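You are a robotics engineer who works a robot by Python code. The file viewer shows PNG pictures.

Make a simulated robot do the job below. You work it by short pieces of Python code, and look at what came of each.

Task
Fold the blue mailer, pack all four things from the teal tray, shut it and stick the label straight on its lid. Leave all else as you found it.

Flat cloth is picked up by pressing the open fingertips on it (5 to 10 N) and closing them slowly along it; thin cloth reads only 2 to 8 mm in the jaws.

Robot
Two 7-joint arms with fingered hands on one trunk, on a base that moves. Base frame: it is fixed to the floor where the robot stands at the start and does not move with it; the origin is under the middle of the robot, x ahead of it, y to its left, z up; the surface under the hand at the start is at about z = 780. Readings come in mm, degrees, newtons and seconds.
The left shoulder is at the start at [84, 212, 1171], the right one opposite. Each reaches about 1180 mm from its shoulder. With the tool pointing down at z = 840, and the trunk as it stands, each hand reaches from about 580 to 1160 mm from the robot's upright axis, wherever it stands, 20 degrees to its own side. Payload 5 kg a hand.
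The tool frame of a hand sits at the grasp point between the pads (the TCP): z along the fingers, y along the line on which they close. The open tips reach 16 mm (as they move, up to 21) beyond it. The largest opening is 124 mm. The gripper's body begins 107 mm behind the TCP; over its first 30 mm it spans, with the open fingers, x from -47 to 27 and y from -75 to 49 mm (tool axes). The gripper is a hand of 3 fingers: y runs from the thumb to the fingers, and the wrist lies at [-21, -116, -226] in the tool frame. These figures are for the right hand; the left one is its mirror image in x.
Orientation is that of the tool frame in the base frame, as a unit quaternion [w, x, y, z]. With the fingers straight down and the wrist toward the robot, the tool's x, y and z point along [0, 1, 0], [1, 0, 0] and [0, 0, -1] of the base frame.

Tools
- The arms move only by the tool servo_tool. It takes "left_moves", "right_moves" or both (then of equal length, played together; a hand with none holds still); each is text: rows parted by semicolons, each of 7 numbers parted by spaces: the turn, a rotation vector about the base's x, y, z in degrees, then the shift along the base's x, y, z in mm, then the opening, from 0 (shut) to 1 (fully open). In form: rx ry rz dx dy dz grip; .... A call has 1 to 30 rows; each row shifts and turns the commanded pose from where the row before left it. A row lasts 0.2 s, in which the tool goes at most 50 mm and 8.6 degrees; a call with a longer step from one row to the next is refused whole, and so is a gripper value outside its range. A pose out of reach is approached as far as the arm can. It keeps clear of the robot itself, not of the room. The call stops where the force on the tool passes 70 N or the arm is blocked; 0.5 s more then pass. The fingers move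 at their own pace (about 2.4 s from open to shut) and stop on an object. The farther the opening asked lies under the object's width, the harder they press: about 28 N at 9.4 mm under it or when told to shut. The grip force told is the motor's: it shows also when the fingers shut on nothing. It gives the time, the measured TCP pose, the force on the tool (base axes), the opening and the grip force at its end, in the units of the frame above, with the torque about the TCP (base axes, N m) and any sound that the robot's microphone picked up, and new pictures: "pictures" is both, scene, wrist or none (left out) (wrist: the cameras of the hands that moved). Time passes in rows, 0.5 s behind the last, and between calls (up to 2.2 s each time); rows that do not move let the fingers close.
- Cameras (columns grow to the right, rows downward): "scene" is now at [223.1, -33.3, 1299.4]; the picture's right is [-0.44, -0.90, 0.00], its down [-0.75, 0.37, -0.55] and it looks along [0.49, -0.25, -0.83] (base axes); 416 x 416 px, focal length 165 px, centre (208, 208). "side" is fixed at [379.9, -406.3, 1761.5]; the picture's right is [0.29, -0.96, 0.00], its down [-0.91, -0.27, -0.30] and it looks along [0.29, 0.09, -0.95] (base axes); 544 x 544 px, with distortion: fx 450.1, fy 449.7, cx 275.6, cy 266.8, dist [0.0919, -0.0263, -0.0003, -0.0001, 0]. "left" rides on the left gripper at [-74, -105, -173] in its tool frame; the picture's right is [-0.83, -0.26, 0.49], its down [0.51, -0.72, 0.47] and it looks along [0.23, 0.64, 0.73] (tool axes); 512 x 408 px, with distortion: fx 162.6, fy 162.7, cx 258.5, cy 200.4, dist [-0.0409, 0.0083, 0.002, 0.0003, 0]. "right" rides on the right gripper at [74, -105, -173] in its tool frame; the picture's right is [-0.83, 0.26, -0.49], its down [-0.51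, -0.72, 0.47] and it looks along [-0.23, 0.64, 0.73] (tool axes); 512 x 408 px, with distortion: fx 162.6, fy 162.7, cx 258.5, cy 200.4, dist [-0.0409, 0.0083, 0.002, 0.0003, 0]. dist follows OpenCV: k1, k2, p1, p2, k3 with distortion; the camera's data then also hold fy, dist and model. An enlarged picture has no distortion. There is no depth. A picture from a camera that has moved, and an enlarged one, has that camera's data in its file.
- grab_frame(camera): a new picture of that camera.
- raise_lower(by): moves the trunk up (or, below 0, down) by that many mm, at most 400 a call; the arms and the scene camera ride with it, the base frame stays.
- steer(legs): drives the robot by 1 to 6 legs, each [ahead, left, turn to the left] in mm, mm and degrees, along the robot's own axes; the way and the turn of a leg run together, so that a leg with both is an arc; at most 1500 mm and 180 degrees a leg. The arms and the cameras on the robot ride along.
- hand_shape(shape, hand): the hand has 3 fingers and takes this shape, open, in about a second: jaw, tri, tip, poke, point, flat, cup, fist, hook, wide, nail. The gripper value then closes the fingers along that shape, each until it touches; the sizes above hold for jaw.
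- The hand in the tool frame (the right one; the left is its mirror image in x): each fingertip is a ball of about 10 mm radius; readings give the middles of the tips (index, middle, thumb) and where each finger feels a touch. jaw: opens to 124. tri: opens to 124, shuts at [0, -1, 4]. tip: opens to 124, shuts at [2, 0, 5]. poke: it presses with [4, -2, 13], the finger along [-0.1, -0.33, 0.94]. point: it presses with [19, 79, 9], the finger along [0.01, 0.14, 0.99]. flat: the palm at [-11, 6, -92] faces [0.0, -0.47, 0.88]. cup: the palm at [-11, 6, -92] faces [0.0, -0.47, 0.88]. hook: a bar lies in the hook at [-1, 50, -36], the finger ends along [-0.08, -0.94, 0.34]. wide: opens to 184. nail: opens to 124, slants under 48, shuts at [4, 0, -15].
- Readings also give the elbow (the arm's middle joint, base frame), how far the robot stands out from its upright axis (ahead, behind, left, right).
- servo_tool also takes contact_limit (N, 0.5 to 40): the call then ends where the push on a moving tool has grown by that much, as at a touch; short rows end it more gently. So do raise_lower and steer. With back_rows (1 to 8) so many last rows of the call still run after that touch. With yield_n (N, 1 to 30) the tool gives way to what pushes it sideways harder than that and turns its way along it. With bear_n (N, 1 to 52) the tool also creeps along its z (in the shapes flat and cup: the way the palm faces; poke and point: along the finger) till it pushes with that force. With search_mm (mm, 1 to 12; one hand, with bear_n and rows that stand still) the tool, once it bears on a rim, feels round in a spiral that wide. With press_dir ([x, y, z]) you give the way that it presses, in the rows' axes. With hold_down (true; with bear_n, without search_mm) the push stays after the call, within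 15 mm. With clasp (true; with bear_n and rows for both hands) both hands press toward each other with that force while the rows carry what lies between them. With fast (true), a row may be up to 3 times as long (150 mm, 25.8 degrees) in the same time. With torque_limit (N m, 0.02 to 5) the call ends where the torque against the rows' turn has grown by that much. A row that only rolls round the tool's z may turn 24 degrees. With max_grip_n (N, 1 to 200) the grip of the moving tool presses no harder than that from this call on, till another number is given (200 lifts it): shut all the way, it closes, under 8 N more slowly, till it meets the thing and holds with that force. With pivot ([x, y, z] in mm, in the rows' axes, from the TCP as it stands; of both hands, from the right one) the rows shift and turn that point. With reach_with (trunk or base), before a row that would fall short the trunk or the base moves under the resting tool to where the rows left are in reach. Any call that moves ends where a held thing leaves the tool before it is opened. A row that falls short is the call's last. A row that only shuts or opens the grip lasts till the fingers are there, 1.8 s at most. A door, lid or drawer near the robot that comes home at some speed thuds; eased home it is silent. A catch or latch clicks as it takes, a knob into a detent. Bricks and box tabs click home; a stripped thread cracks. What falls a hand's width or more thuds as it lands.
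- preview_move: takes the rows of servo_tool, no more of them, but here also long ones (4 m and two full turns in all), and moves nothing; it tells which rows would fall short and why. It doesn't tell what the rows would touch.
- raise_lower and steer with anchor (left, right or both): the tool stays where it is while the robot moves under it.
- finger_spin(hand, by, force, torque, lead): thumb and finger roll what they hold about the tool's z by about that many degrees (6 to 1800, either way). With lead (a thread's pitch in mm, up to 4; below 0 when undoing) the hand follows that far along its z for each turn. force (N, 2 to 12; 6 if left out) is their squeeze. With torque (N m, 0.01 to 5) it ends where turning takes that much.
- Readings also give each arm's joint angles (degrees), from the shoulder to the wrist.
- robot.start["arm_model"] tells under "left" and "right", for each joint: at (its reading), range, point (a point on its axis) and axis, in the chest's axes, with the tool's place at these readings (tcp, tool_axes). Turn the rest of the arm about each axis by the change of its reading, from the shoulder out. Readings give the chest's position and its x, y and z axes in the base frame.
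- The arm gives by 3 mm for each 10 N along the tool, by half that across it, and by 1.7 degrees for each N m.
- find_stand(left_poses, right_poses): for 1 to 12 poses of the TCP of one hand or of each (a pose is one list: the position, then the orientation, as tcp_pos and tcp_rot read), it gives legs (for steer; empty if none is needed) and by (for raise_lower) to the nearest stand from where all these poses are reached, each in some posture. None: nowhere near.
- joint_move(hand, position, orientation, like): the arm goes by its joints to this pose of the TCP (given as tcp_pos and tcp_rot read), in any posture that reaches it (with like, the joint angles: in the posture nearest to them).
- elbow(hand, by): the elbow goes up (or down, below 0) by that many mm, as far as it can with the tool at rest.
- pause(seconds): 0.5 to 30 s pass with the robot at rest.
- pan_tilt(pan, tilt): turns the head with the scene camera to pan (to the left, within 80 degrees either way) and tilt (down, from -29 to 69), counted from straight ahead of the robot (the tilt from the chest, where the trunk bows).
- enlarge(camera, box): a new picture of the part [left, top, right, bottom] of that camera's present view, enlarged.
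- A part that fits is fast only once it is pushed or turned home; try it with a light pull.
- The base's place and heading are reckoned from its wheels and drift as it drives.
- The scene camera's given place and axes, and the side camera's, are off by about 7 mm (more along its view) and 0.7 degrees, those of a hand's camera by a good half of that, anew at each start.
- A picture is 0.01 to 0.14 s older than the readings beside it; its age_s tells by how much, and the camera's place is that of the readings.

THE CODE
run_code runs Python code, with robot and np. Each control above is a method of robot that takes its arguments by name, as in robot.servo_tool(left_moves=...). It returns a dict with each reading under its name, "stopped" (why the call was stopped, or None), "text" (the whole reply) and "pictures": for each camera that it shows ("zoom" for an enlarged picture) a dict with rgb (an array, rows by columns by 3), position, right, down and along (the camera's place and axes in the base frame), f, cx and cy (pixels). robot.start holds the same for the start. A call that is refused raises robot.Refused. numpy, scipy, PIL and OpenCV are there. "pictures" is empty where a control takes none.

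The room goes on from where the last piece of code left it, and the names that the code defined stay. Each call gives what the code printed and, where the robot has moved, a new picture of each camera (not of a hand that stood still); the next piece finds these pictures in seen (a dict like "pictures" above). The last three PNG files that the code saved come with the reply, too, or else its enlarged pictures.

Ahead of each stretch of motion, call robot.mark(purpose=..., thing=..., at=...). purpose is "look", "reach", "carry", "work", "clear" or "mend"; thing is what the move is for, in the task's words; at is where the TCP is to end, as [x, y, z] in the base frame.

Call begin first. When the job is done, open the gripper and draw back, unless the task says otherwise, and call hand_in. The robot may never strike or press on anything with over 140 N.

Request:
begin()

```text
The code runs in /workdir/runs/start0.
clock: 0.0
left_tcp_pos: [748.5, 50.6, 912.5]
left_tcp_rot: [0.0, 0.707, 0.707, 0.001]
left_wrist_force: [0.7, -0.1, -0.3]
left_ft_torque: [0.0, -0.03, 0.03]
left_opening: 123.5
left_gripper_force: 0.0
left_shape: jaw
left_fingertips: [[-9.1, 71.4, 3.8], [16.1, 70.9, 5.1], [0.5, -71.8, 1.5]]
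left_joint angles: [69.2, 7.5, -24.0, 113.2, 7.5, -110.3, 26.7]
left_elbow: [399.6, 257.1, 809.8]
right_tcp_pos: [543.4, -487.7, 983.6]
right_tcp_rot: [0.0, 0.707, 0.707, 0.0]
right_wrist_force: [-1.2, 0.9, 0.2]
right_ft_torque: [0.02, -0.01, -0.02]
right_opening: 123.8
right_gripper_force: 0.1
right_shape: jaw
right_fingertips: [[8.6, 70.8, 3.6], [-15.9, 72.7, 4.6], [0.5, -72.0, 2.0]]
right_joint angles: [27.6, 145.2, -31.4, 130.0, 35.8, -2.3, 98.7]
right_elbow: [142.0, -501.2, 1551.6]
trunk travel left (down, up): [-364.0, 199.0]
robot x, y, heading: [-0.8, -2.5, 0.0]
stands out: [844.0, 281.0, 335.0, 601.0]
chest position: [67.4, 0.6, 1181.0]
chest axes: [[0.8498, 0.0, -0.527], [0.0, 1.0, 0.0], [0.527, 0.0, 0.8498]]
head pan, tilt: [-26.4, 56.5]
at 0 s; pictures: scene, right, left, side
```

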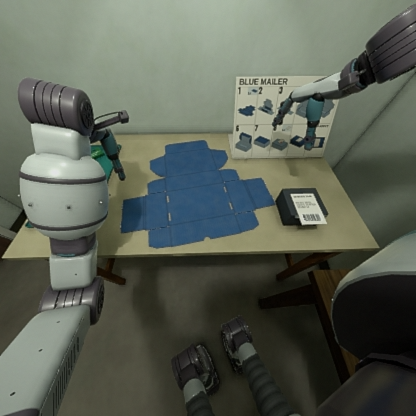

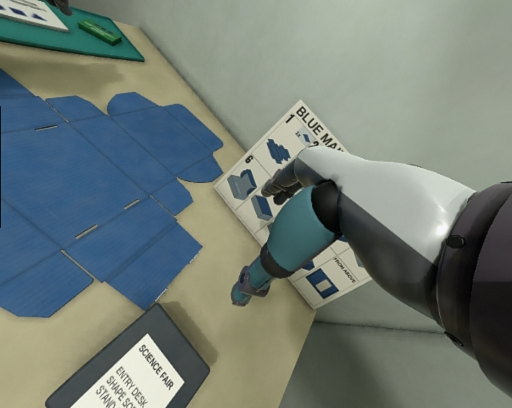

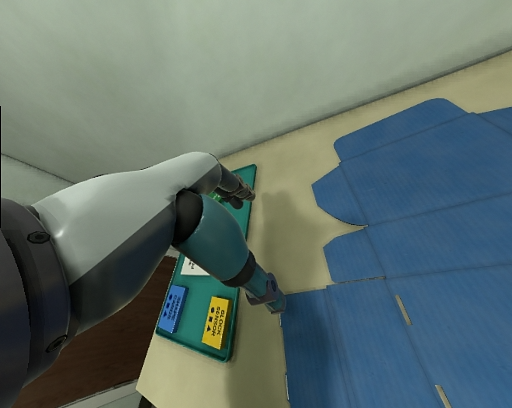

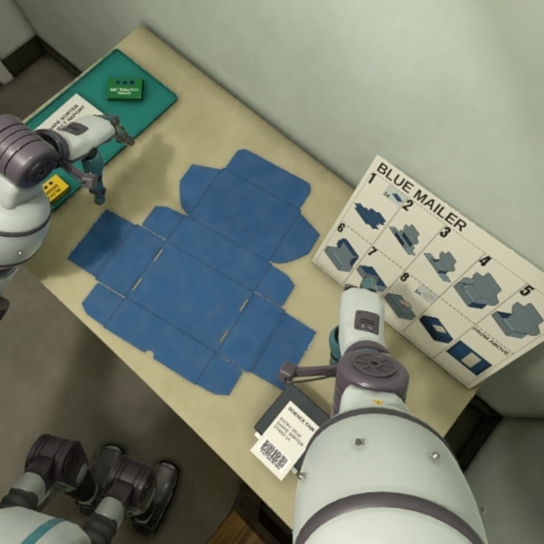

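```python
import pickle, os
from PIL import Image
print(robot.start.keys())
for k,v in robot.start['pictures'].items():
    print(k, {a:b for a,b in v.items() if a!='rgb'})
print(robot.start['arm_model'])
def sv(p,name,scale=1):
    im=Image.fromarray(p['rgb'])
    if scale!=1: im=im.resize((int(im.width*scale),int(im.height*scale)),Image.LANCZOS)
    im.save(name)
r=robot.enlarge(camera='side',box=[300,140,544,400]); print(r['text']); sv(r['pictures']['zoom'],'a.png')
print({a:b for a,b in r['pictures']['zoom'].items() if a!='rgb'}, r['pictures']['zoom']['rgb'].shape)
r=robot.enlarge(camera='scene',box=[225,65,345,170]); sv(r['pictures']['zoom'],'b.png')
r=robot.enlarge(camera='side',box=[50,130,340,420]); sv(r['pictures']['zoom'],'c.png')
```

```text
dict_keys(['stopped', 'text', 'clock', 'left_tcp_pos', 'left_tcp_rot', 'left_wrist_force', 'left_ft_torque', 'left_opening', 'left_gripper_force', 'left_shape', 'left_fingertips', 'left_joint angles', 'left_elbow', 'right_tcp_pos', 'right_tcp_rot', 'right_wrist_force', 'right_ft_torque', 'right_opening', 'right_gripper_force', 'right_shape', 'right_fingertips', 'right_joint angles', 'right_elbow', 'trunk travel left (down, up)', 'robot x, y, heading', 'stands out', 'chest position', 'chest axes', 'head pan, tilt', 'pictures', 'arm_model'])
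scene {'position': array([ 223.1,  -33.3, 1299.4]), 'right': array([-0.4445, -0.8958,  0.    ]), 'down': array([-0.7469,  0.3707, -0.552 ]), 'along': array([ 0.4945, -0.2454, -0.8338]), 'f': 164.6, 'cx': 208.0, 'cy': 208.0, 'age_s': 0.095}
right {'position': array([ 437.8, -412.8, 1156.9]), 'right': array([ 0.2608, -0.8312,  0.4911]), 'down': array([-0.7221, -0.5056, -0.4722]), 'along': array([ 0.6408, -0.2315, -0.732 ]), 'f': 162.6, 'cx': 258.5, 'cy': 200.4, 'fy': 162.7, 'dist': array([-0.0409,  0.0083,  0.002 ,  0.0003,  0.    ]), 'model': 'radial', 'age_s': 0.097}
left {'position': array([ 645.2,  -23.1, 1086.7]), 'right': array([-0.2616, -0.8303, -0.4921]), 'down': array([-0.722 ,  0.5067, -0.4712]), 'along': array([ 0.6407,  0.232 , -0.732 ]), 'f': 162.6, 'cx': 258.5, 'cy': 200.4, 'fy': 162.7, 'dist': array([-0.0409,  0.0083,  0.002 ,  0.0003,  0.    ]), 'model': 'radial', 'age_s': 0.108}
side {'position': array([ 379.9, -406.3, 1761.5]), 'right': array([ 0.2869, -0.958 ,  0.    ]), 'down': array([-0.913 , -0.2734, -0.3029]), 'along': array([ 0.2902,  0.0869, -0.953 ]), 'f': 450.1, 'cx': 275.6, 'cy': 266.8, 'fy': 449.7, 'dist': array([ 0.0919, -0.0263, -0.0003, -0.0001,  0.    ]), 'model': 'radial', 'age_s': 0.093}
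{'left': {'at': [69.16, 7.49, -23.97, 113.21, 7.45, -110.35, 26.73], 'range': [[-66.0, 170.0], [-23.0, 147.0], [-147.0, 147.0], [2.0, 144.0], [-164.0, 164.0], [-115.0, 115.0], [-172.0, 172.0]], 'point': [[20.0, 127.9, 0.0], [20.0, 211.7, 0.0], [153.0, 230.4, -50.6], [476.7, 259.7, -138.7], [509.6, 198.7, -10.5], [503.3, 72.1, 261.8], [554.6, 72.1, 241.9]], 'axis': [[0.0, -1.0, 0.0], [0.3557, 0.0, 0.9346], [-0.9266, -0.1304, 0.3527], [-0.0332, -0.9059, -0.4221], [0.021, 0.4216, -0.9065], [-0.1625, -0.8932, -0.4192], [-0.9322, -0.0003, 0.3618]], 'slides': [False, False, False, False, False, False, False], 'tcp': [720.6, 50.8, 131.1], 'tool_axes': [[-0.0003, 1.0, 0.0], [0.85, 0.0003, 0.5268], [0.5268, 0.0001, -0.85]]}, 'right': {'at': [27.56, 145.2, -31.37, 129.98, 35.85, -2.27, 98.69], 'range': [[-66.0, 170.0], [-23.0, 147.0], [-147.0, 147.0], [2.0, 144.0], [-164.0, 164.0], [-115.0, 115.0], [-172.0, 172.0]], 'point': [[20.0, -128.0, 0.0], [20.0, -211.7, 0.0], [-34.5, -293.7, 104.5], [-129.6, -500.2, 353.0], [11.9, -520.2, 324.2], [291.0, -508.4, 214.0], [342.3, -508.4, 194.2]], 'axis': [[0.0, -1.0, 0.0], [-0.8865, 0.0, -0.4627], [-0.3799, -0.5708, 0.7279], [0.236, 0.7011, 0.6729], [0.9295, 0.0392, -0.3668], [0.3573, 0.1513, 0.9216], [0.9324, 0.0001, -0.3615]], 'slides': [False, False, False, False, False, False, False], 'tcp': [508.3, -487.1, 83.4], 'tool_axes': [[-0.0001, 1.0, -0.0001], [0.8498, 0.0001, 0.5271], [0.5271, 0.0, -0.8498]]}}
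2.11 times; it has an f, cx and cy of its own
{'position': array([ 379.9, -406.3, 1761.5]), 'right': array([ 0.2869, -0.958 ,  0.    ]), 'down': array([-0.913 , -0.2734, -0.3029]), 'along': array([ 0.2902,  0.0869, -0.953 ]), 'f': 948.2, 'cx': -28.7, 'cy': 265.3, 'age_s': 0.093} (544, 544, 3)
at 0 s; pictures: a.png, b.png, c.png
```

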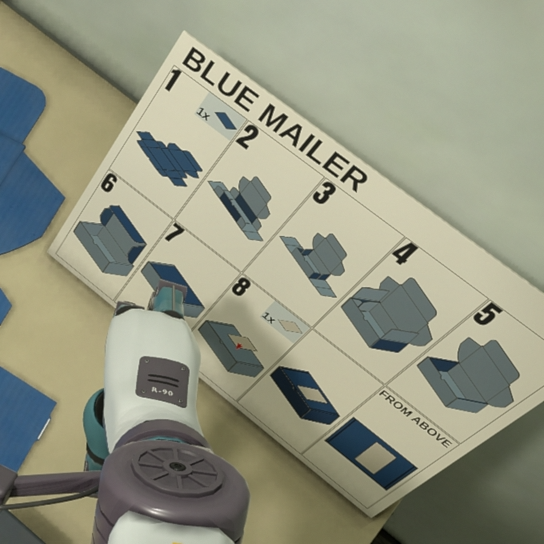

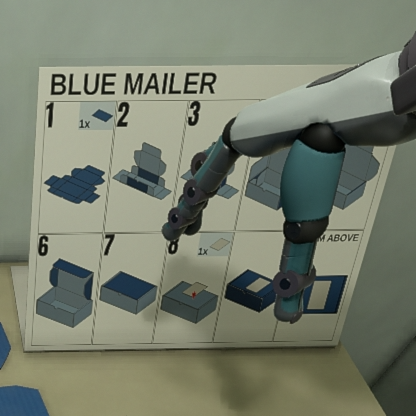

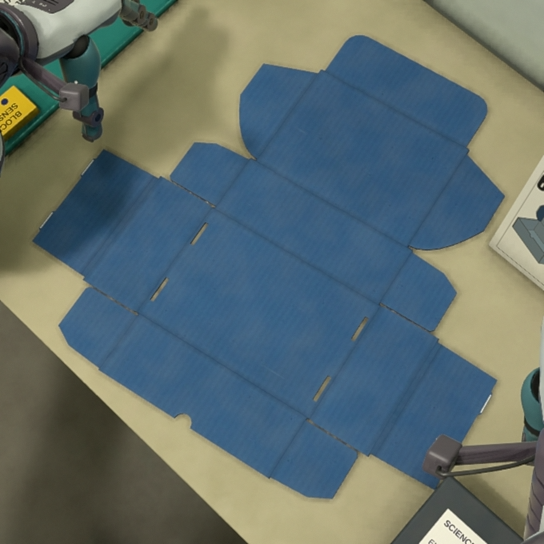

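```python
import cv2
def zoom(cam,box):
    return robot.enlarge(camera=cam,box=box)['pictures']['zoom']
def tile(ims,cols):
    h=max(i.shape[0] for i in ims); w=max(i.shape[1] for i in ims)
    rows=(len(ims)+cols-1)//cols
    o=np.zeros((h*rows,w*cols,3),np.uint8)
    for k,i in enumerate(ims):
        o[(k//cols)*h:(k//cols)*h+i.shape[0],(k%cols)*w:(k%cols)*w+i.shape[1]]=i
    return o
def rot(im,a):
    return np.array(Image.fromarray(im).rotate(a,resample=Image.BICUBIC))
cs=[(372,210),(405,235),(438,262),(478,287),(516,320),(342,254),(372,280),(400,305),(435,328),(470,355)]
ims=[]
for c in cs:
    s=32
    x0=min(c[0]-s,544-2*s)
    z=zoom('side',[x0,c[1]-s,x0+2*s,c[1]+s]); ims.append(rot(z['rgb'],33))
Image.fromarray(tile(ims[:4],2)).save('a.png')
Image.fromarray(tile(ims[4:8],2)).save('b.png')
Image.fromarray(tile(ims[8:],2)).save('c.png')
```

```text
at 0 s; pictures: a.png, b.png, c.png
```

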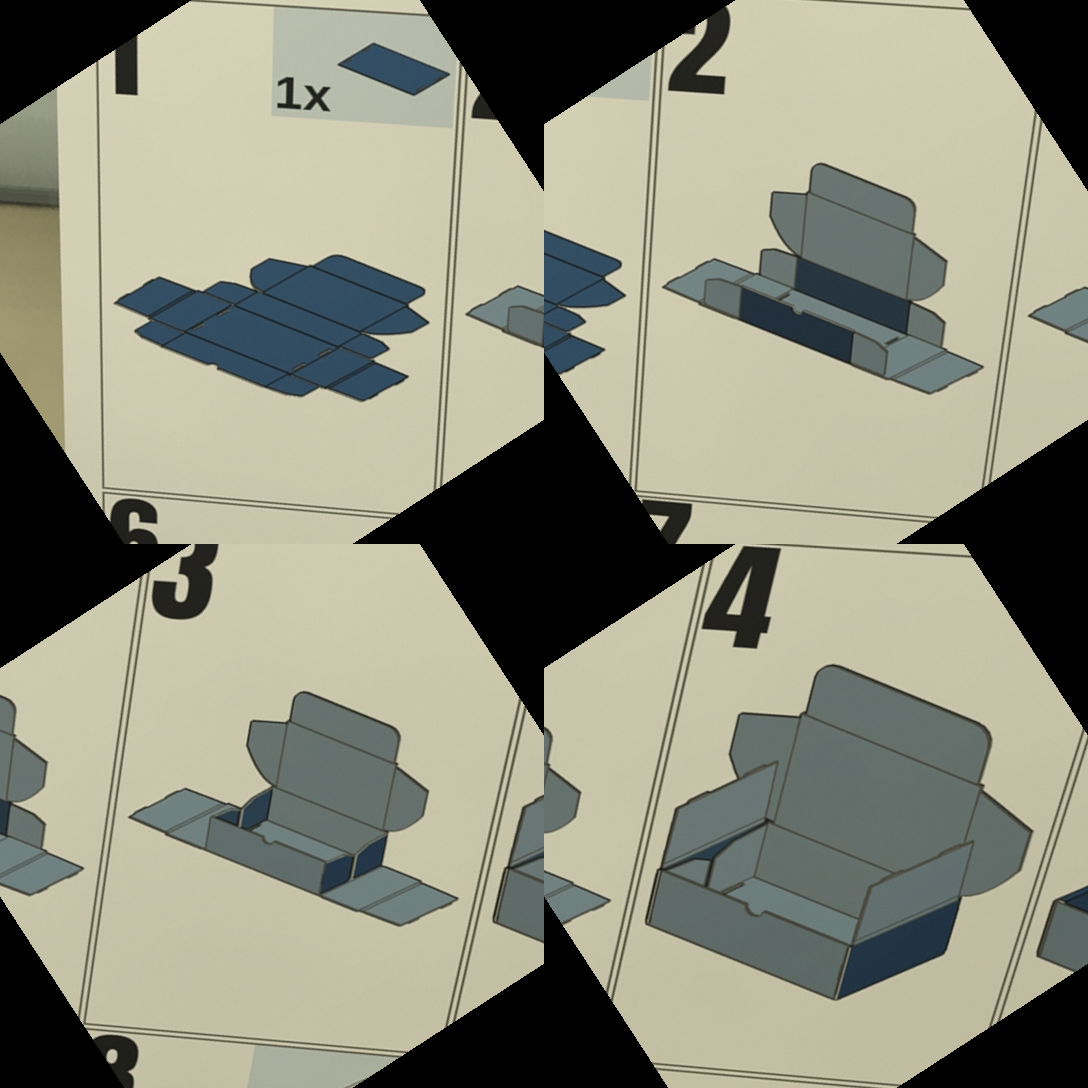

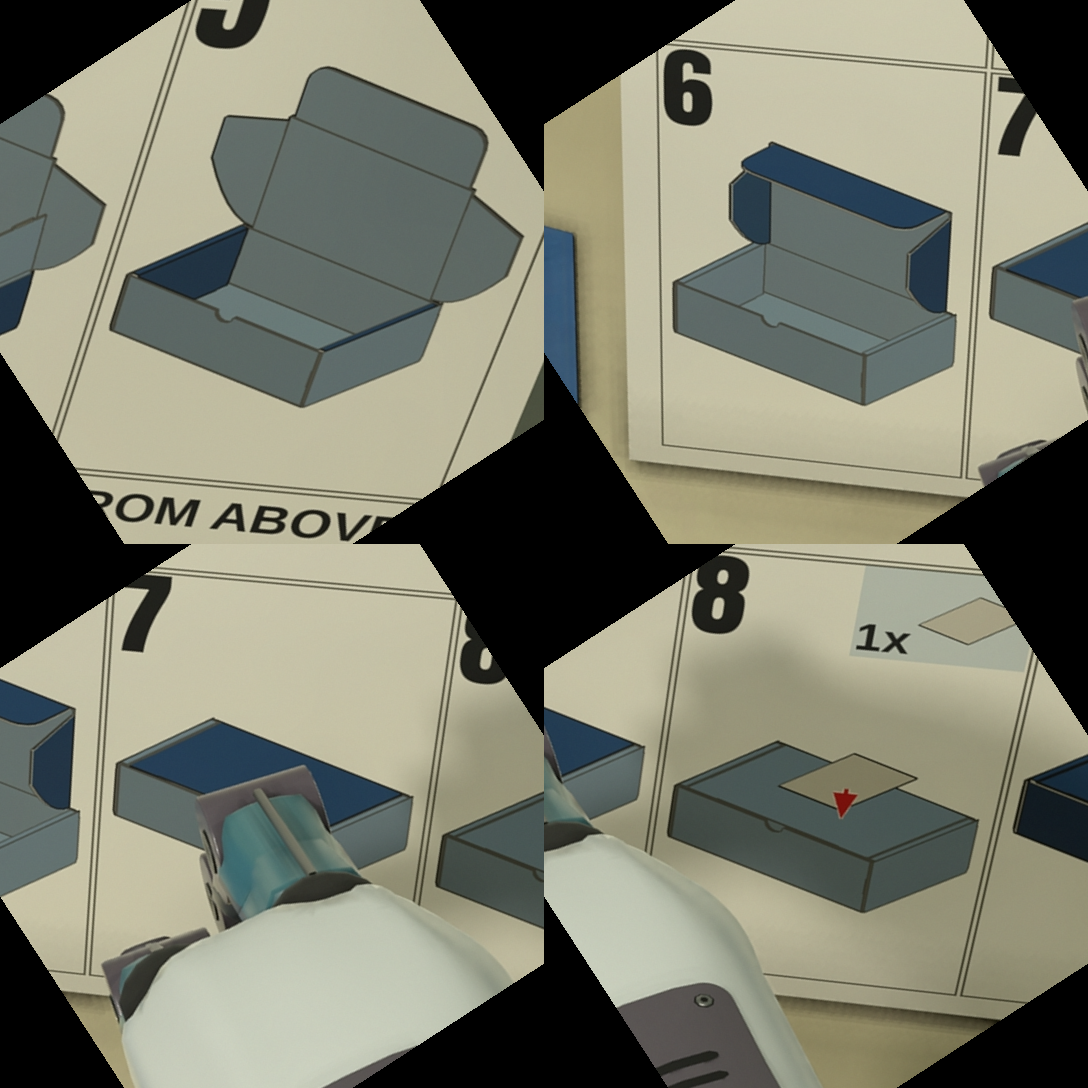

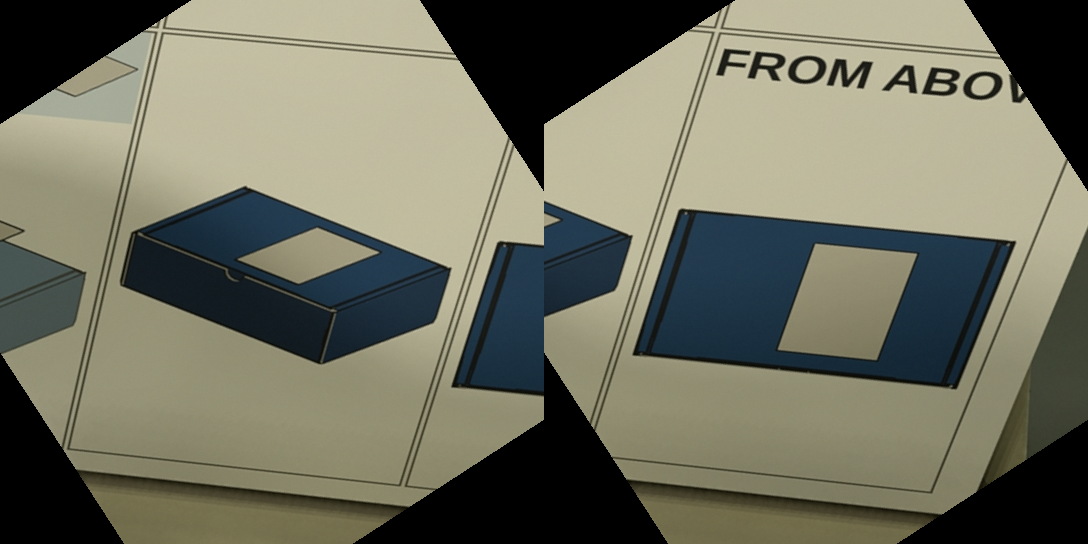

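```python
def proj(p,P):
    P=np.asarray(P,float); d=P-p['position']
    x=d@p['right']; y=d@p['down']; z=d@p['along']
    z=np.where(z>1e-6,z,1e-6)
    x=x/z;y=y/z
    fy=p.get('fy',p['f'])
    if 'dist' in p:
        k1,k2,p1,p2,k3=p['dist']; r2=x*x+y*y
        rad=1+k1*r2+k2*r2**2+k3*r2**3
        x,y=x*rad+2*p1*x*y+p2*(r2+2*x*x), y*rad+p1*(r2+2*y*y)+2*p2*x*y
    return np.stack([p['cx']+p['f']*x,p['cy']+fy*y],-1)
def ray(p,uv):
    fy=p.get('fy',p['f'])
    x=(uv[0]-p['cx'])/p['f']; y=(uv[1]-p['cy'])/fy
    if 'dist' in p:
        k1,k2,p1,p2,k3=p['dist']; x0,y0=x,y
        for _ in range(30):
            r2=x*x+y*y; rad=1+k1*r2+k2*r2**2+k3*r2**3
            x=(x0-(2*p1*x*y+p2*(r2+2*x*x)))/rad; y=(y0-(p1*(r2+2*y*y)+2*p2*x*y))/rad
    d=p['right']*x+p['down']*y+p['along']
    return d/np.linalg.norm(d)
def hit(p,uv,z):
    d=ray(p,uv); return p['position']+d*(z-p['position'][2])/d[2]
def ortho(p,O,ex,ey,xr,yr,res):
    # image right = ex, image up = ey
    xs=np.arange(xr[0],xr[1],res); ys=np.arange(yr[1],yr[0],-res)
    X,Y=np.meshgrid(xs,ys)
    P=np.asarray(O)+X[...,None]*np.asarray(ex)+Y[...,None]*np.asarray(ey)
    uv=proj(p,P).astype(np.float32)
    return cv2.remap(p['rgb'],uv[...,0]-0.5,uv[...,1]-0.5,cv2.INTER_CUBIC)
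S0=robot.start['pictures']
for uv in [(96,283),(222,389),(197,383),(82,306)]:
    print(hit(S0['side'],uv,780))
z1=zoom('side',[0,20,190,210]); sv(z1,'a.png',1.5)
z2=zoom('side',[235,370,355,490]); sv(z2,'b.png',1.5)
z3=zoom('scene',[260,170,345,240]); sv(z3,'c.png',1.5)
```

```text
[527.35683268  56.28180414 780.        ]
[ 389.43891431 -286.42326312  780.        ]
[ 386.14070435 -232.28549842  780.        ]
[470.54440377  63.78461495 780.        ]
at 0 s; pictures: a.png, b.png, c.png
```

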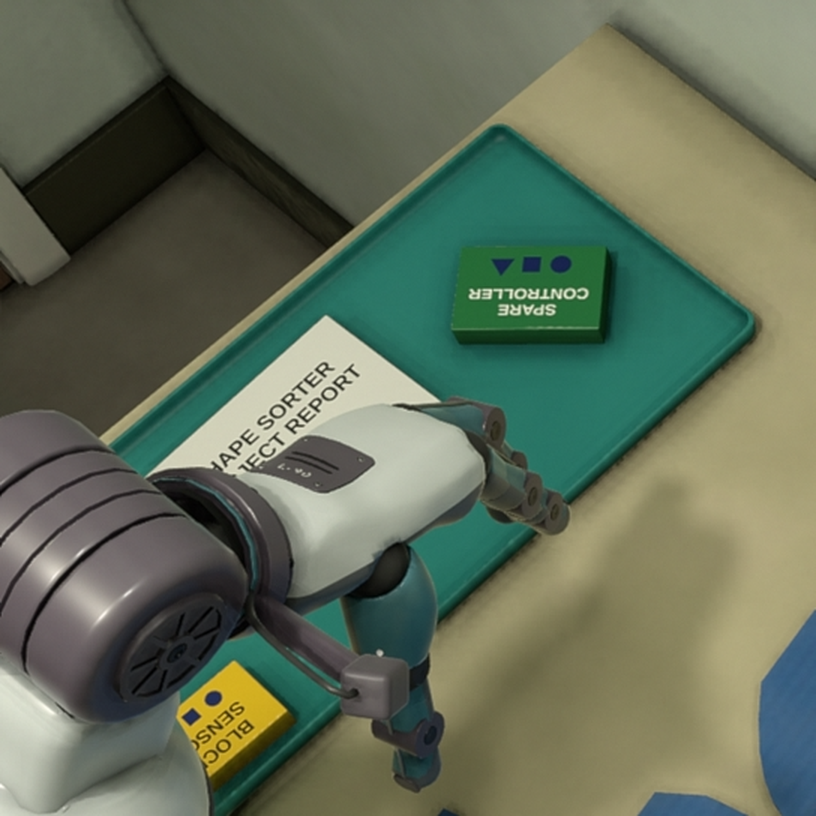

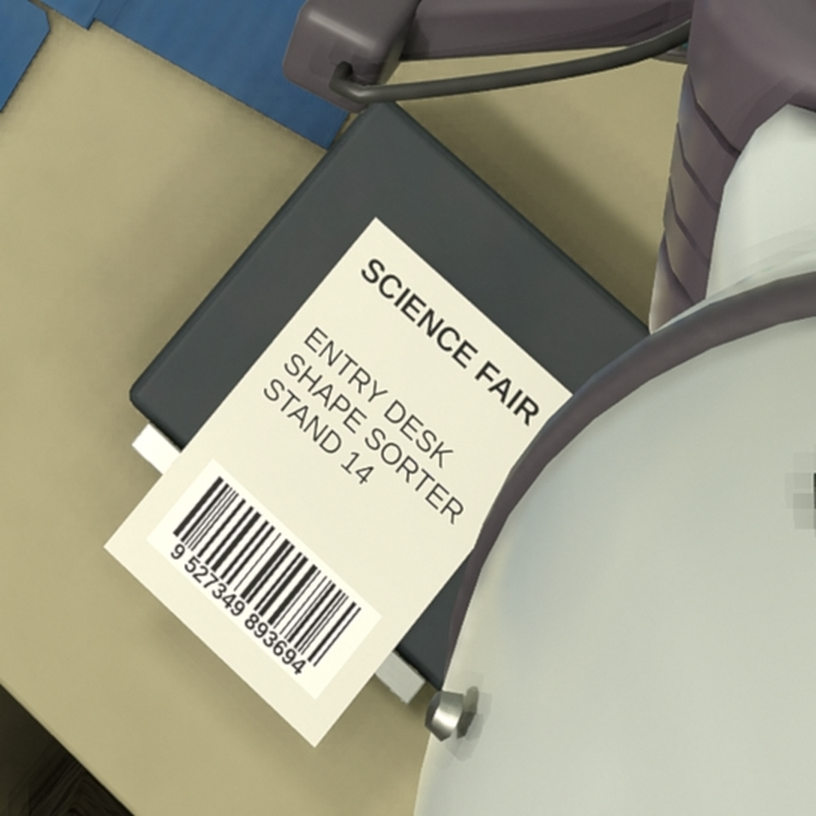

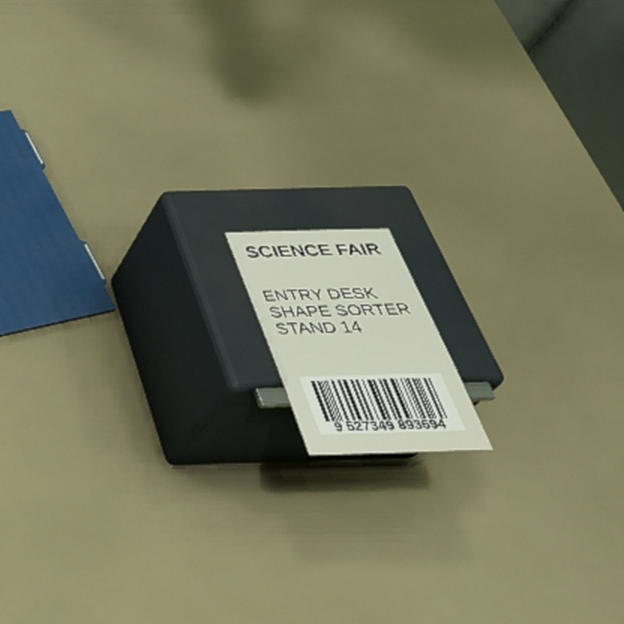

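```python
def tiles(cam,box,n):
    out=[]
    w=(box[2]-box[0])/n; h=(box[3]-box[1])/n
    for i in range(n):
        for j in range(n):
            b=[box[0]+i*w-4,box[1]+j*h-4,box[0]+(i+1)*w+4,box[1]+(j+1)*h+4]
            out.append(zoom(cam,[int(max(0,v)) for v in b]))
    return out
def mosaic(ps,O,ex,ey,xr,yr,res):
    xs=np.arange(xr[0],xr[1],res); ys=np.arange(yr[1],yr[0],-res)
    X,Y=np.meshgrid(xs,ys)
    P=np.asarray(O)+X[...,None]*np.asarray(ex)+Y[...,None]*np.asarray(ey)
    out=np.zeros(X.shape+(3,),np.uint8); best=np.zeros(X.shape)
    for p in ps:
        uv=proj(p,P).astype(np.float32); h,w=p['rgb'].shape[:2]
        m=np.minimum(np.minimum(uv[...,0],w-uv[...,0]),np.minimum(uv[...,1],h-uv[...,1]))
        im=cv2.remap(p['rgb'],uv[...,0]-0.5,uv[...,1]-0.5,cv2.INTER_CUBIC)
        k=m>best; out[k]=im[k]; best[k]=m[k]
    return out
def grid(im,xr,yr,res,step=50,alpha=0.35):
    im=im.copy(); g=im.copy()
    for x in np.arange(np.ceil(xr[0]/step)*step,xr[1],step):
        c=int(round((x-xr[0])/res)); cv2.line(g,(c,0),(c,im.shape[0]),(255,255,0),1); cv2.putText(im,str(int(x)),(c+2,12),0,0.4,(255,0,0),1);cv2.putText(g,str(int(x)),(c+2,12),0,0.4,(255,0,0),1)
    for y in np.arange(np.ceil(yr[0]/step)*step,yr[1],step):
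        c=int(round((yr[1]-y)/res)); cv2.line(g,(0,c),(im.shape[1],c),(255,255,0),1); cv2.putText(im,str(int(y)),(2,c-2),0,0.4,(255,0,0),1);cv2.putText(g,str(int(y)),(2,c-2),0,0.4,(255,0,0),1)
    return cv2.addWeighted(g,alpha,im,1-alpha,0)
Tside=tiles('side',[55,135,335,415],3)
Tscene=tiles('scene',[110,130,290,260],3)
a=np.radians(-24)
ey=np.array([np.cos(a),np.sin(a),0]); ex=np.array([np.sin(a),-np.cos(a),0])
O=np.array([520,-170,782.])
xr=(-310,310);yr=(-180,350)
Image.fromarray(grid(mosaic(Tside,O,ex,ey,xr,yr,0.5),xr,yr,0.5)).save('a.png')
Image.fromarray(grid(mosaic(Tscene,O,ex,ey,xr,yr,0.5),xr,yr,0.5)).save('b.png')
```

```text
at 0 s; pictures: a.png, b.png
```

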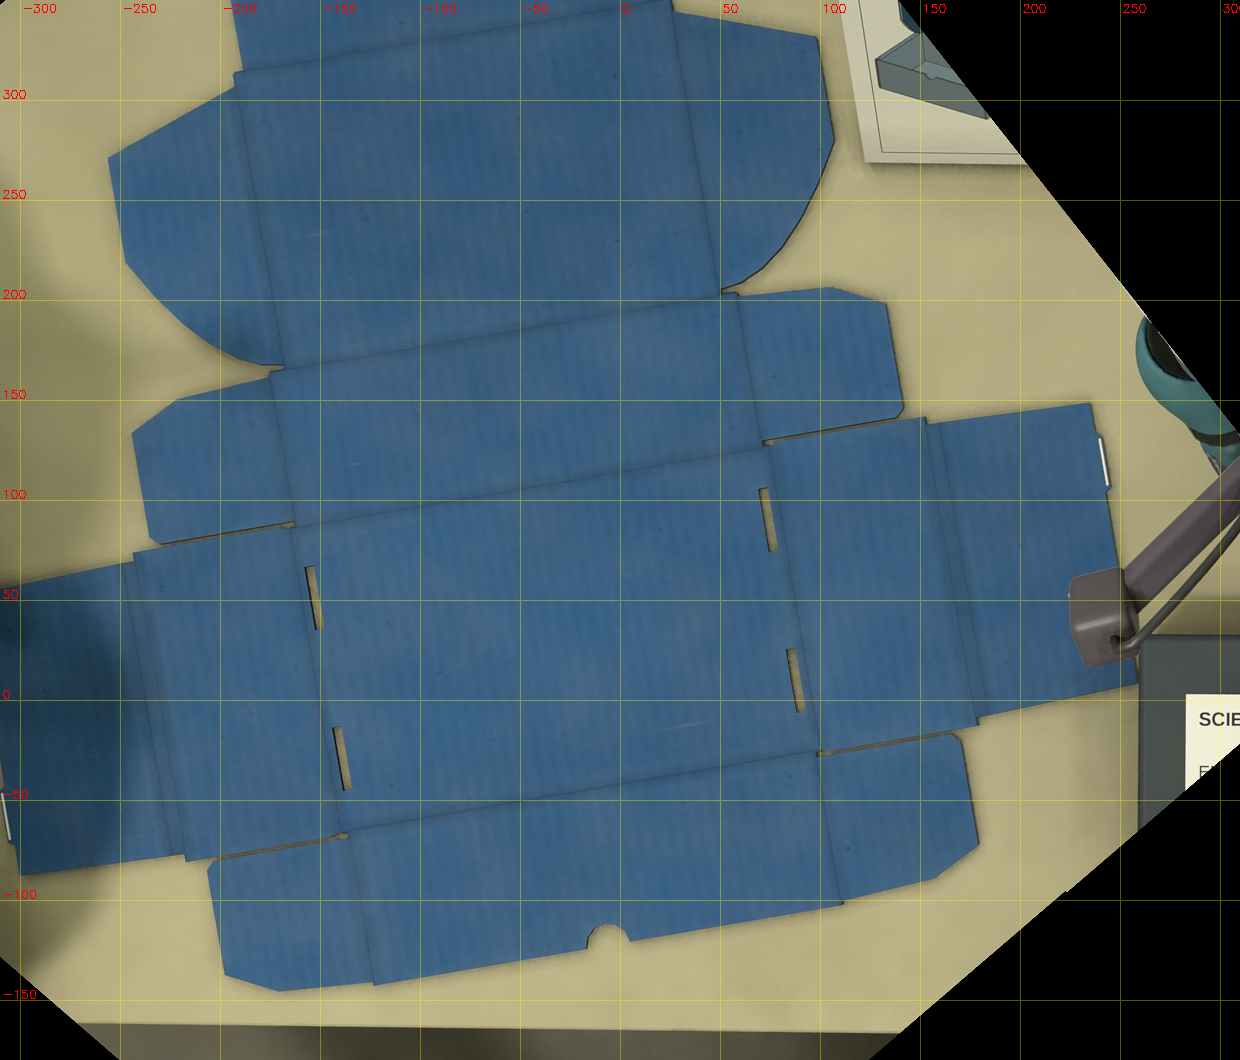

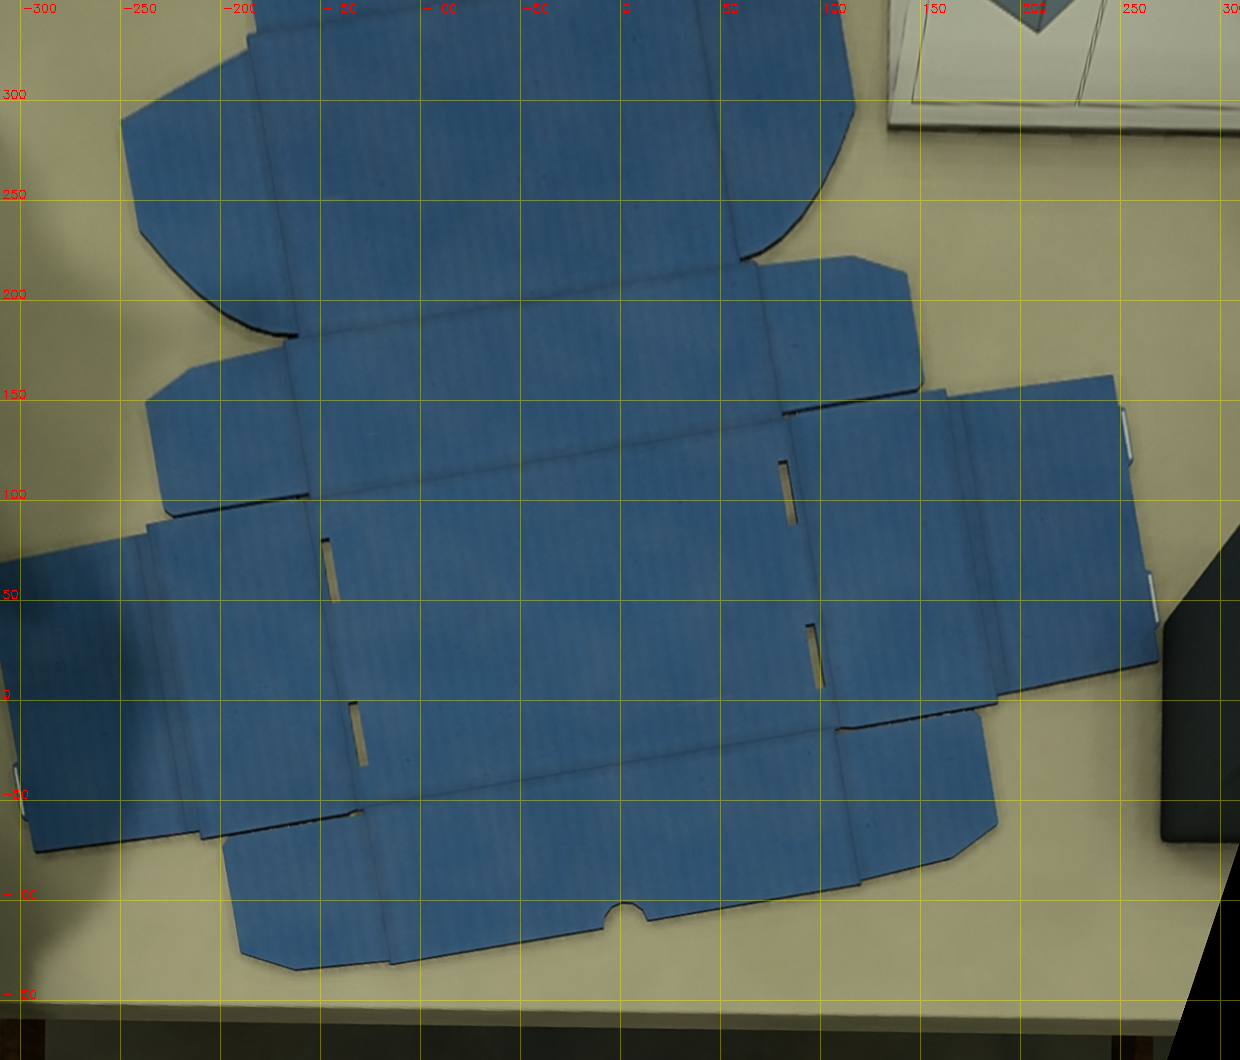

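```python
O0=O+ex*(-34)+ey*30
a=np.radians(-14.4)
ey=np.array([np.cos(a),np.sin(a),0]); ex=np.array([np.sin(a),-np.cos(a),0])
O=O0; print(O)
Tside=tiles('side',[55,135,335,415],3)
Tscene=tiles('scene',[110,130,290,260],3)
Tl=tiles('left',[270,80,512,408],2)
Tr=tiles('right',[0,60,240,330],2)
xr=(-310,310);yr=(-180,400)
Ms={}
for n,T in dict(side=Tside,scene=Tscene,left=Tl,right=Tr).items():
    Ms[n]=mosaic(T,O,ex,ey,xr,yr,0.5)
Image.fromarray(grid(Ms['side'],xr,yr,0.5)).save('a.png')
Image.fromarray(grid(Ms['left'],xr,yr,0.5)).save('b.png')
Image.fromarray(grid(Ms['right'],xr,yr,0.5)).save('c.png')
```

```text
[ 561.23540959 -151.14155373  782.        ]
Traceback (most recent call last):
  File "code5", line 8, in <module>
    Tl=tiles('left',[270,80,512,408],2)
  File "code4", line 8, in tiles
    out.append(zoom(cam,[int(max(0,v)) for v in b]))
               ~~~~^^^^^^^^^^^^^^^^^^^^^^^^^^^^^^^^
  File "code2", line 4, in zoom
    return robot.enlarge(camera=cam,box=box)['pictures']['zoom']
           ~~~~~~~~~~~~~^^^^^^^^^^^^^^^^^^^^
Refused: 412 is not a number from 0 to 408
at 0 s; pictures: 052_zoom.png, 053_zoom.png, 054_zoom.png
```

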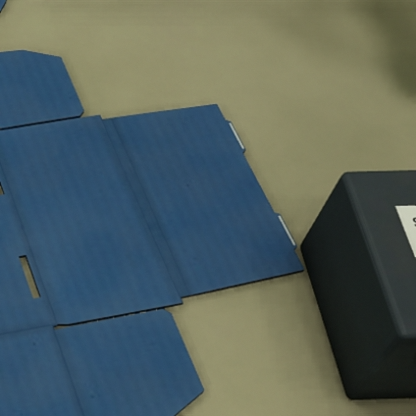

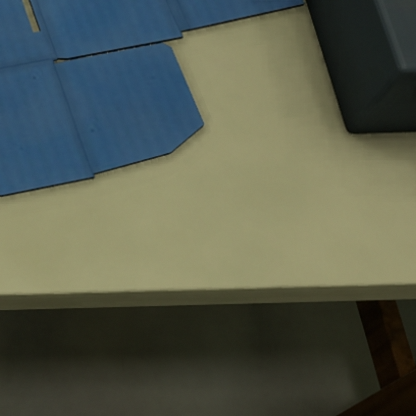

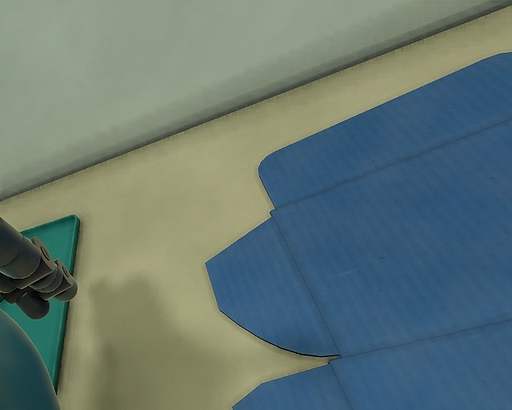

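```python
SZ=dict(side=(544,544),scene=(416,416),left=(512,408),right=(512,408))
def tiles(cam,box,n):
    out=[]
    w=(box[2]-box[0])/n; h=(box[3]-box[1])/n
    for i in range(n):
        for j in range(n):
            b=[box[0]+i*w-4,box[1]+j*h-4,box[0]+(i+1)*w+4,box[1]+(j+1)*h+4]
            b=[int(min(max(0,v),SZ[cam][k%2])) for k,v in enumerate(b)]
            out.append(zoom(cam,b))
    return out
Tl=tiles('left',[270,80,512,408],3)
Tr=tiles('right',[0,60,240,330],3)
xr=(-310,310);yr=(-180,400)
Ms={}
for n,T in dict(side=Tside,scene=Tscene,left=Tl,right=Tr).items():
    Ms[n]=mosaic(T,O,ex,ey,xr,yr,0.5)
Image.fromarray(grid(Ms['side'],xr,yr,0.5)).save('a.png')
Image.fromarray(grid(Ms['left'],xr,yr,0.5)).save('b.png')
Image.fromarray(grid(Ms['right'],xr,yr,0.5)).save('c.png')
```

```text
at 0 s; pictures: a.png, b.png, c.png
```

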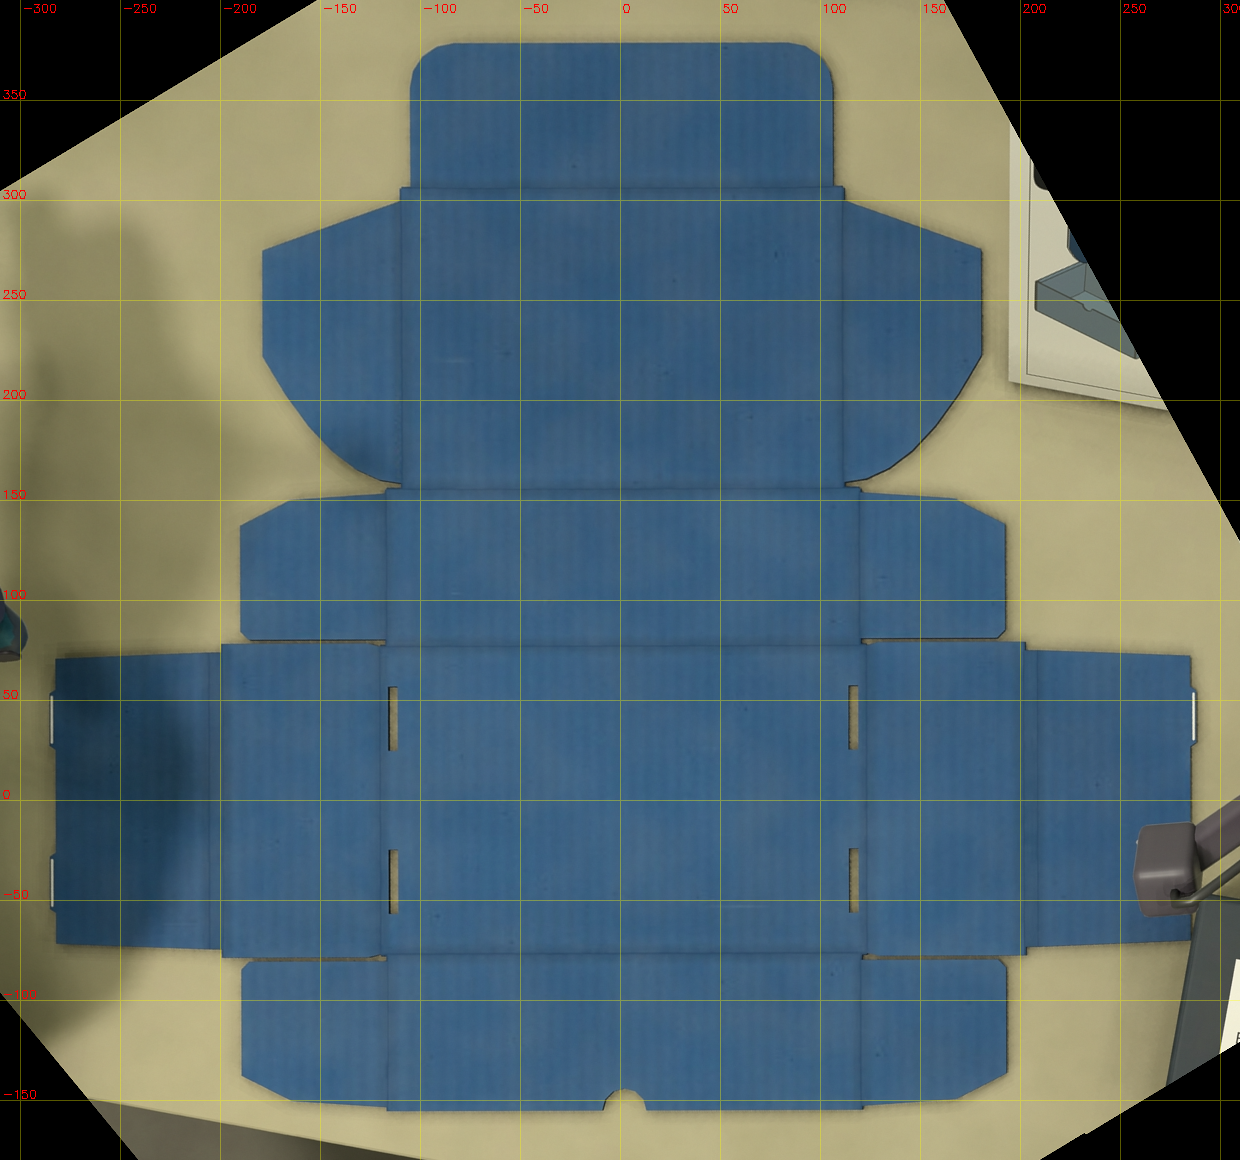

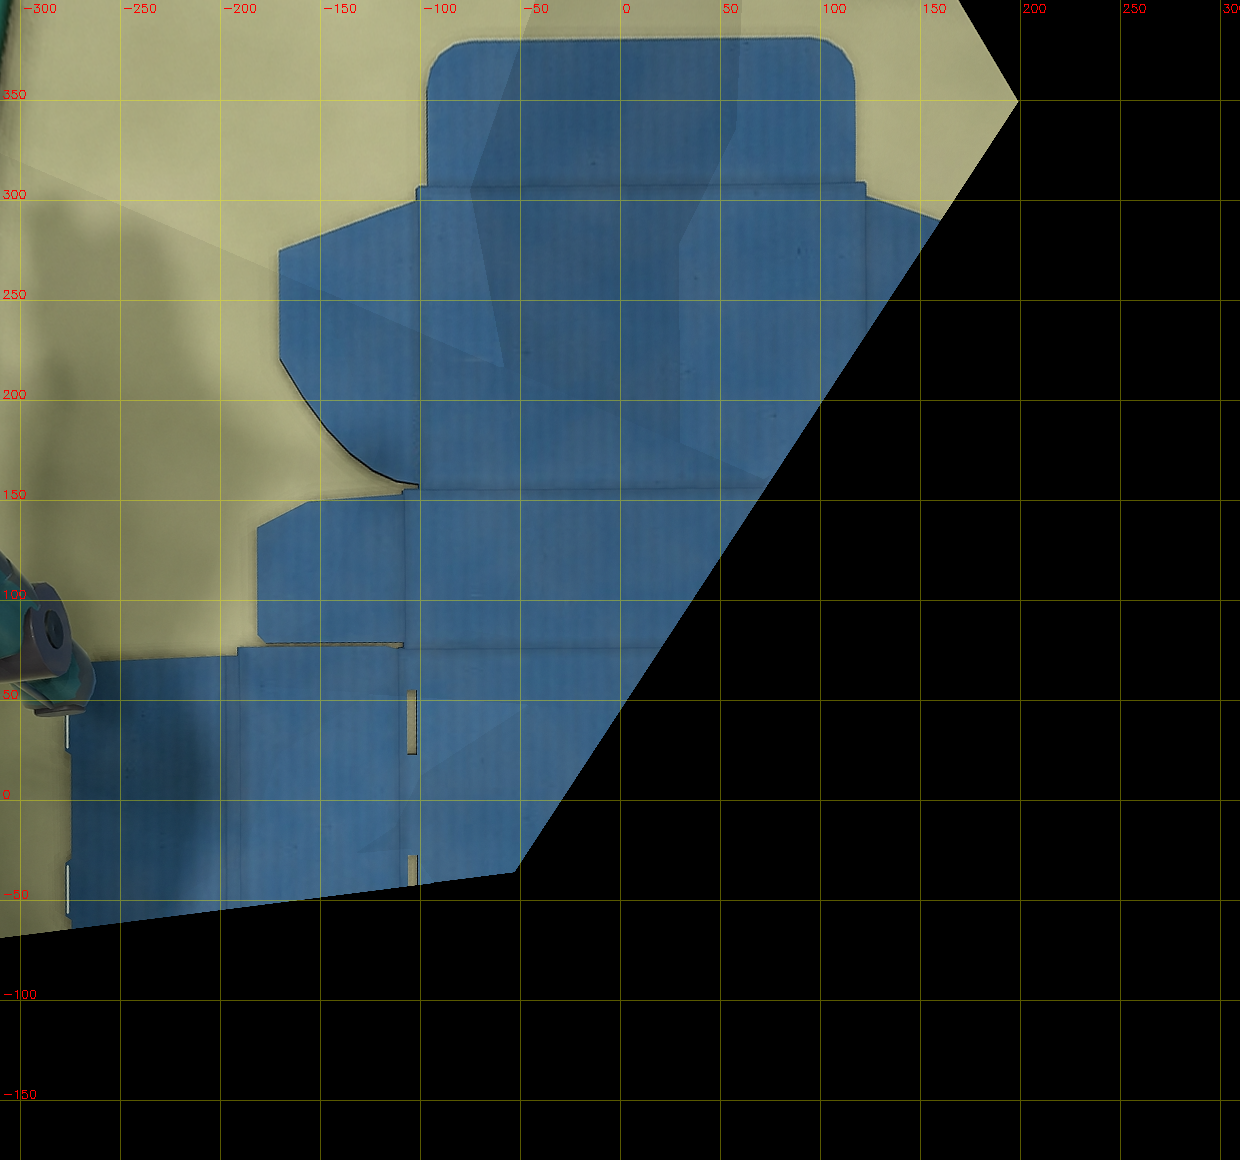

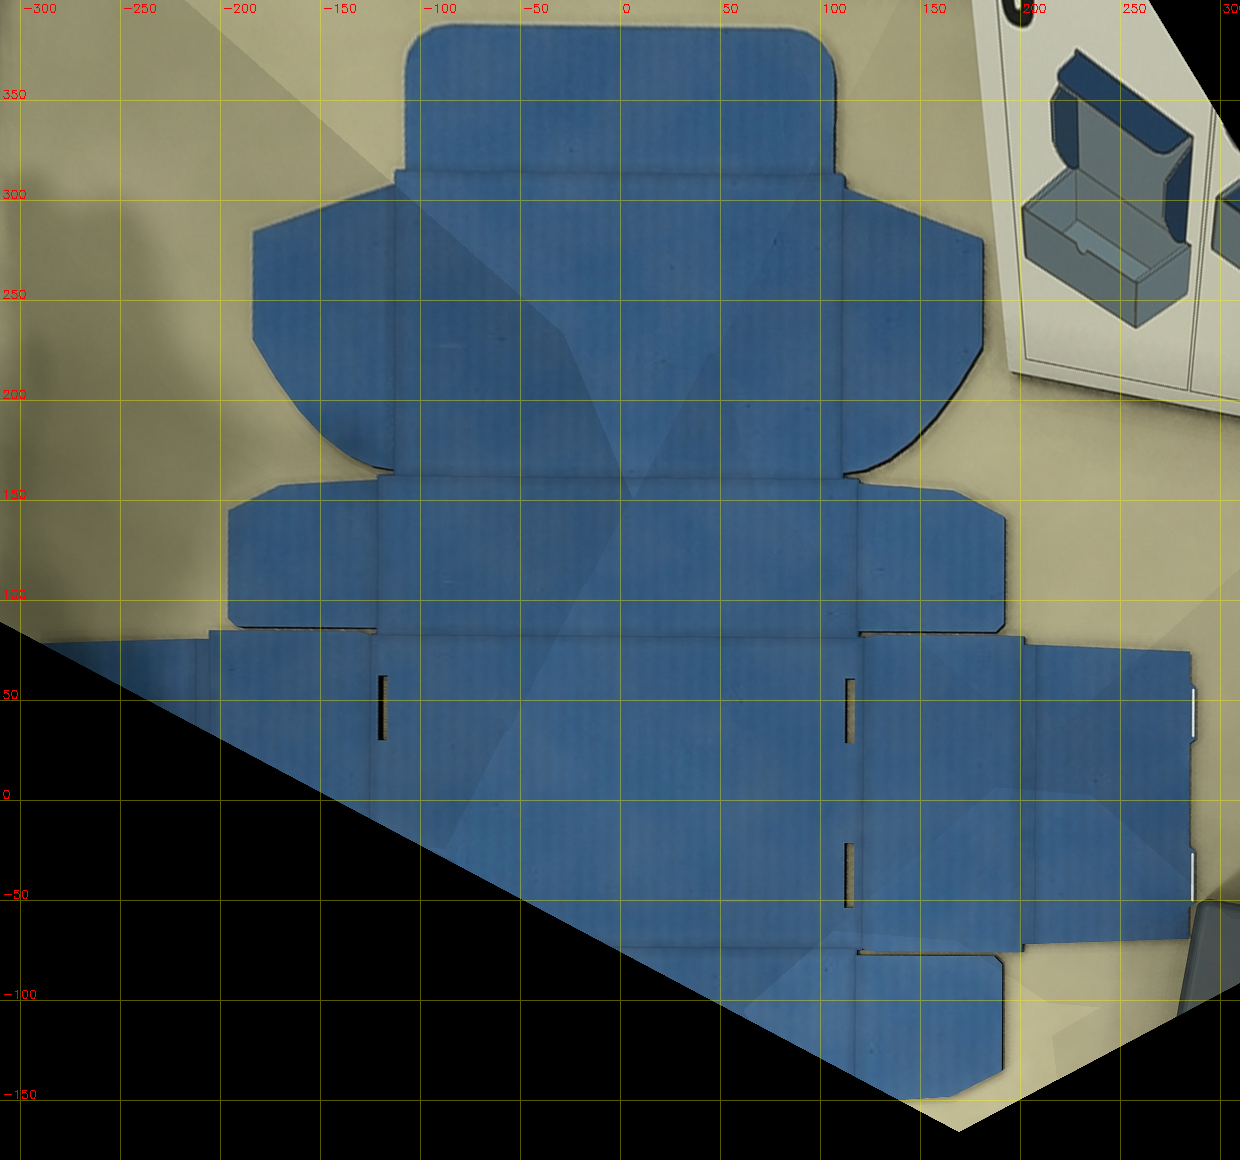

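```python
ims=[zoom('left',[235,265,305,325])['rgb'],zoom('left',[205,160,275,220])['rgb'],zoom('right',[215,255,285,315])['rgb'],zoom('right',[250,155,320,215])['rgb']]
Image.fromarray(tile(ims,2)).save('a.png')
ims=[zoom('scene',[262,85,312,135])['rgb'],zoom('scene',[290,110,330,155])['rgb'],zoom('scene',[92,135,137,185])['rgb'],zoom('scene',[115,205,165,255])['rgb']]
Image.fromarray(tile(ims,2)).save('b.png')
ims=[zoom('side',[70,140,140,210])['rgb'],zoom('side',[85,100,155,170])['rgb'],zoom('right',[130,240,210,320])['rgb'],zoom('left',[270,330,340,400])['rgb']]
Image.fromarray(tile(ims,2)).save('c.png')
```

```text
at 0 s; pictures: a.png, b.png, c.png
```

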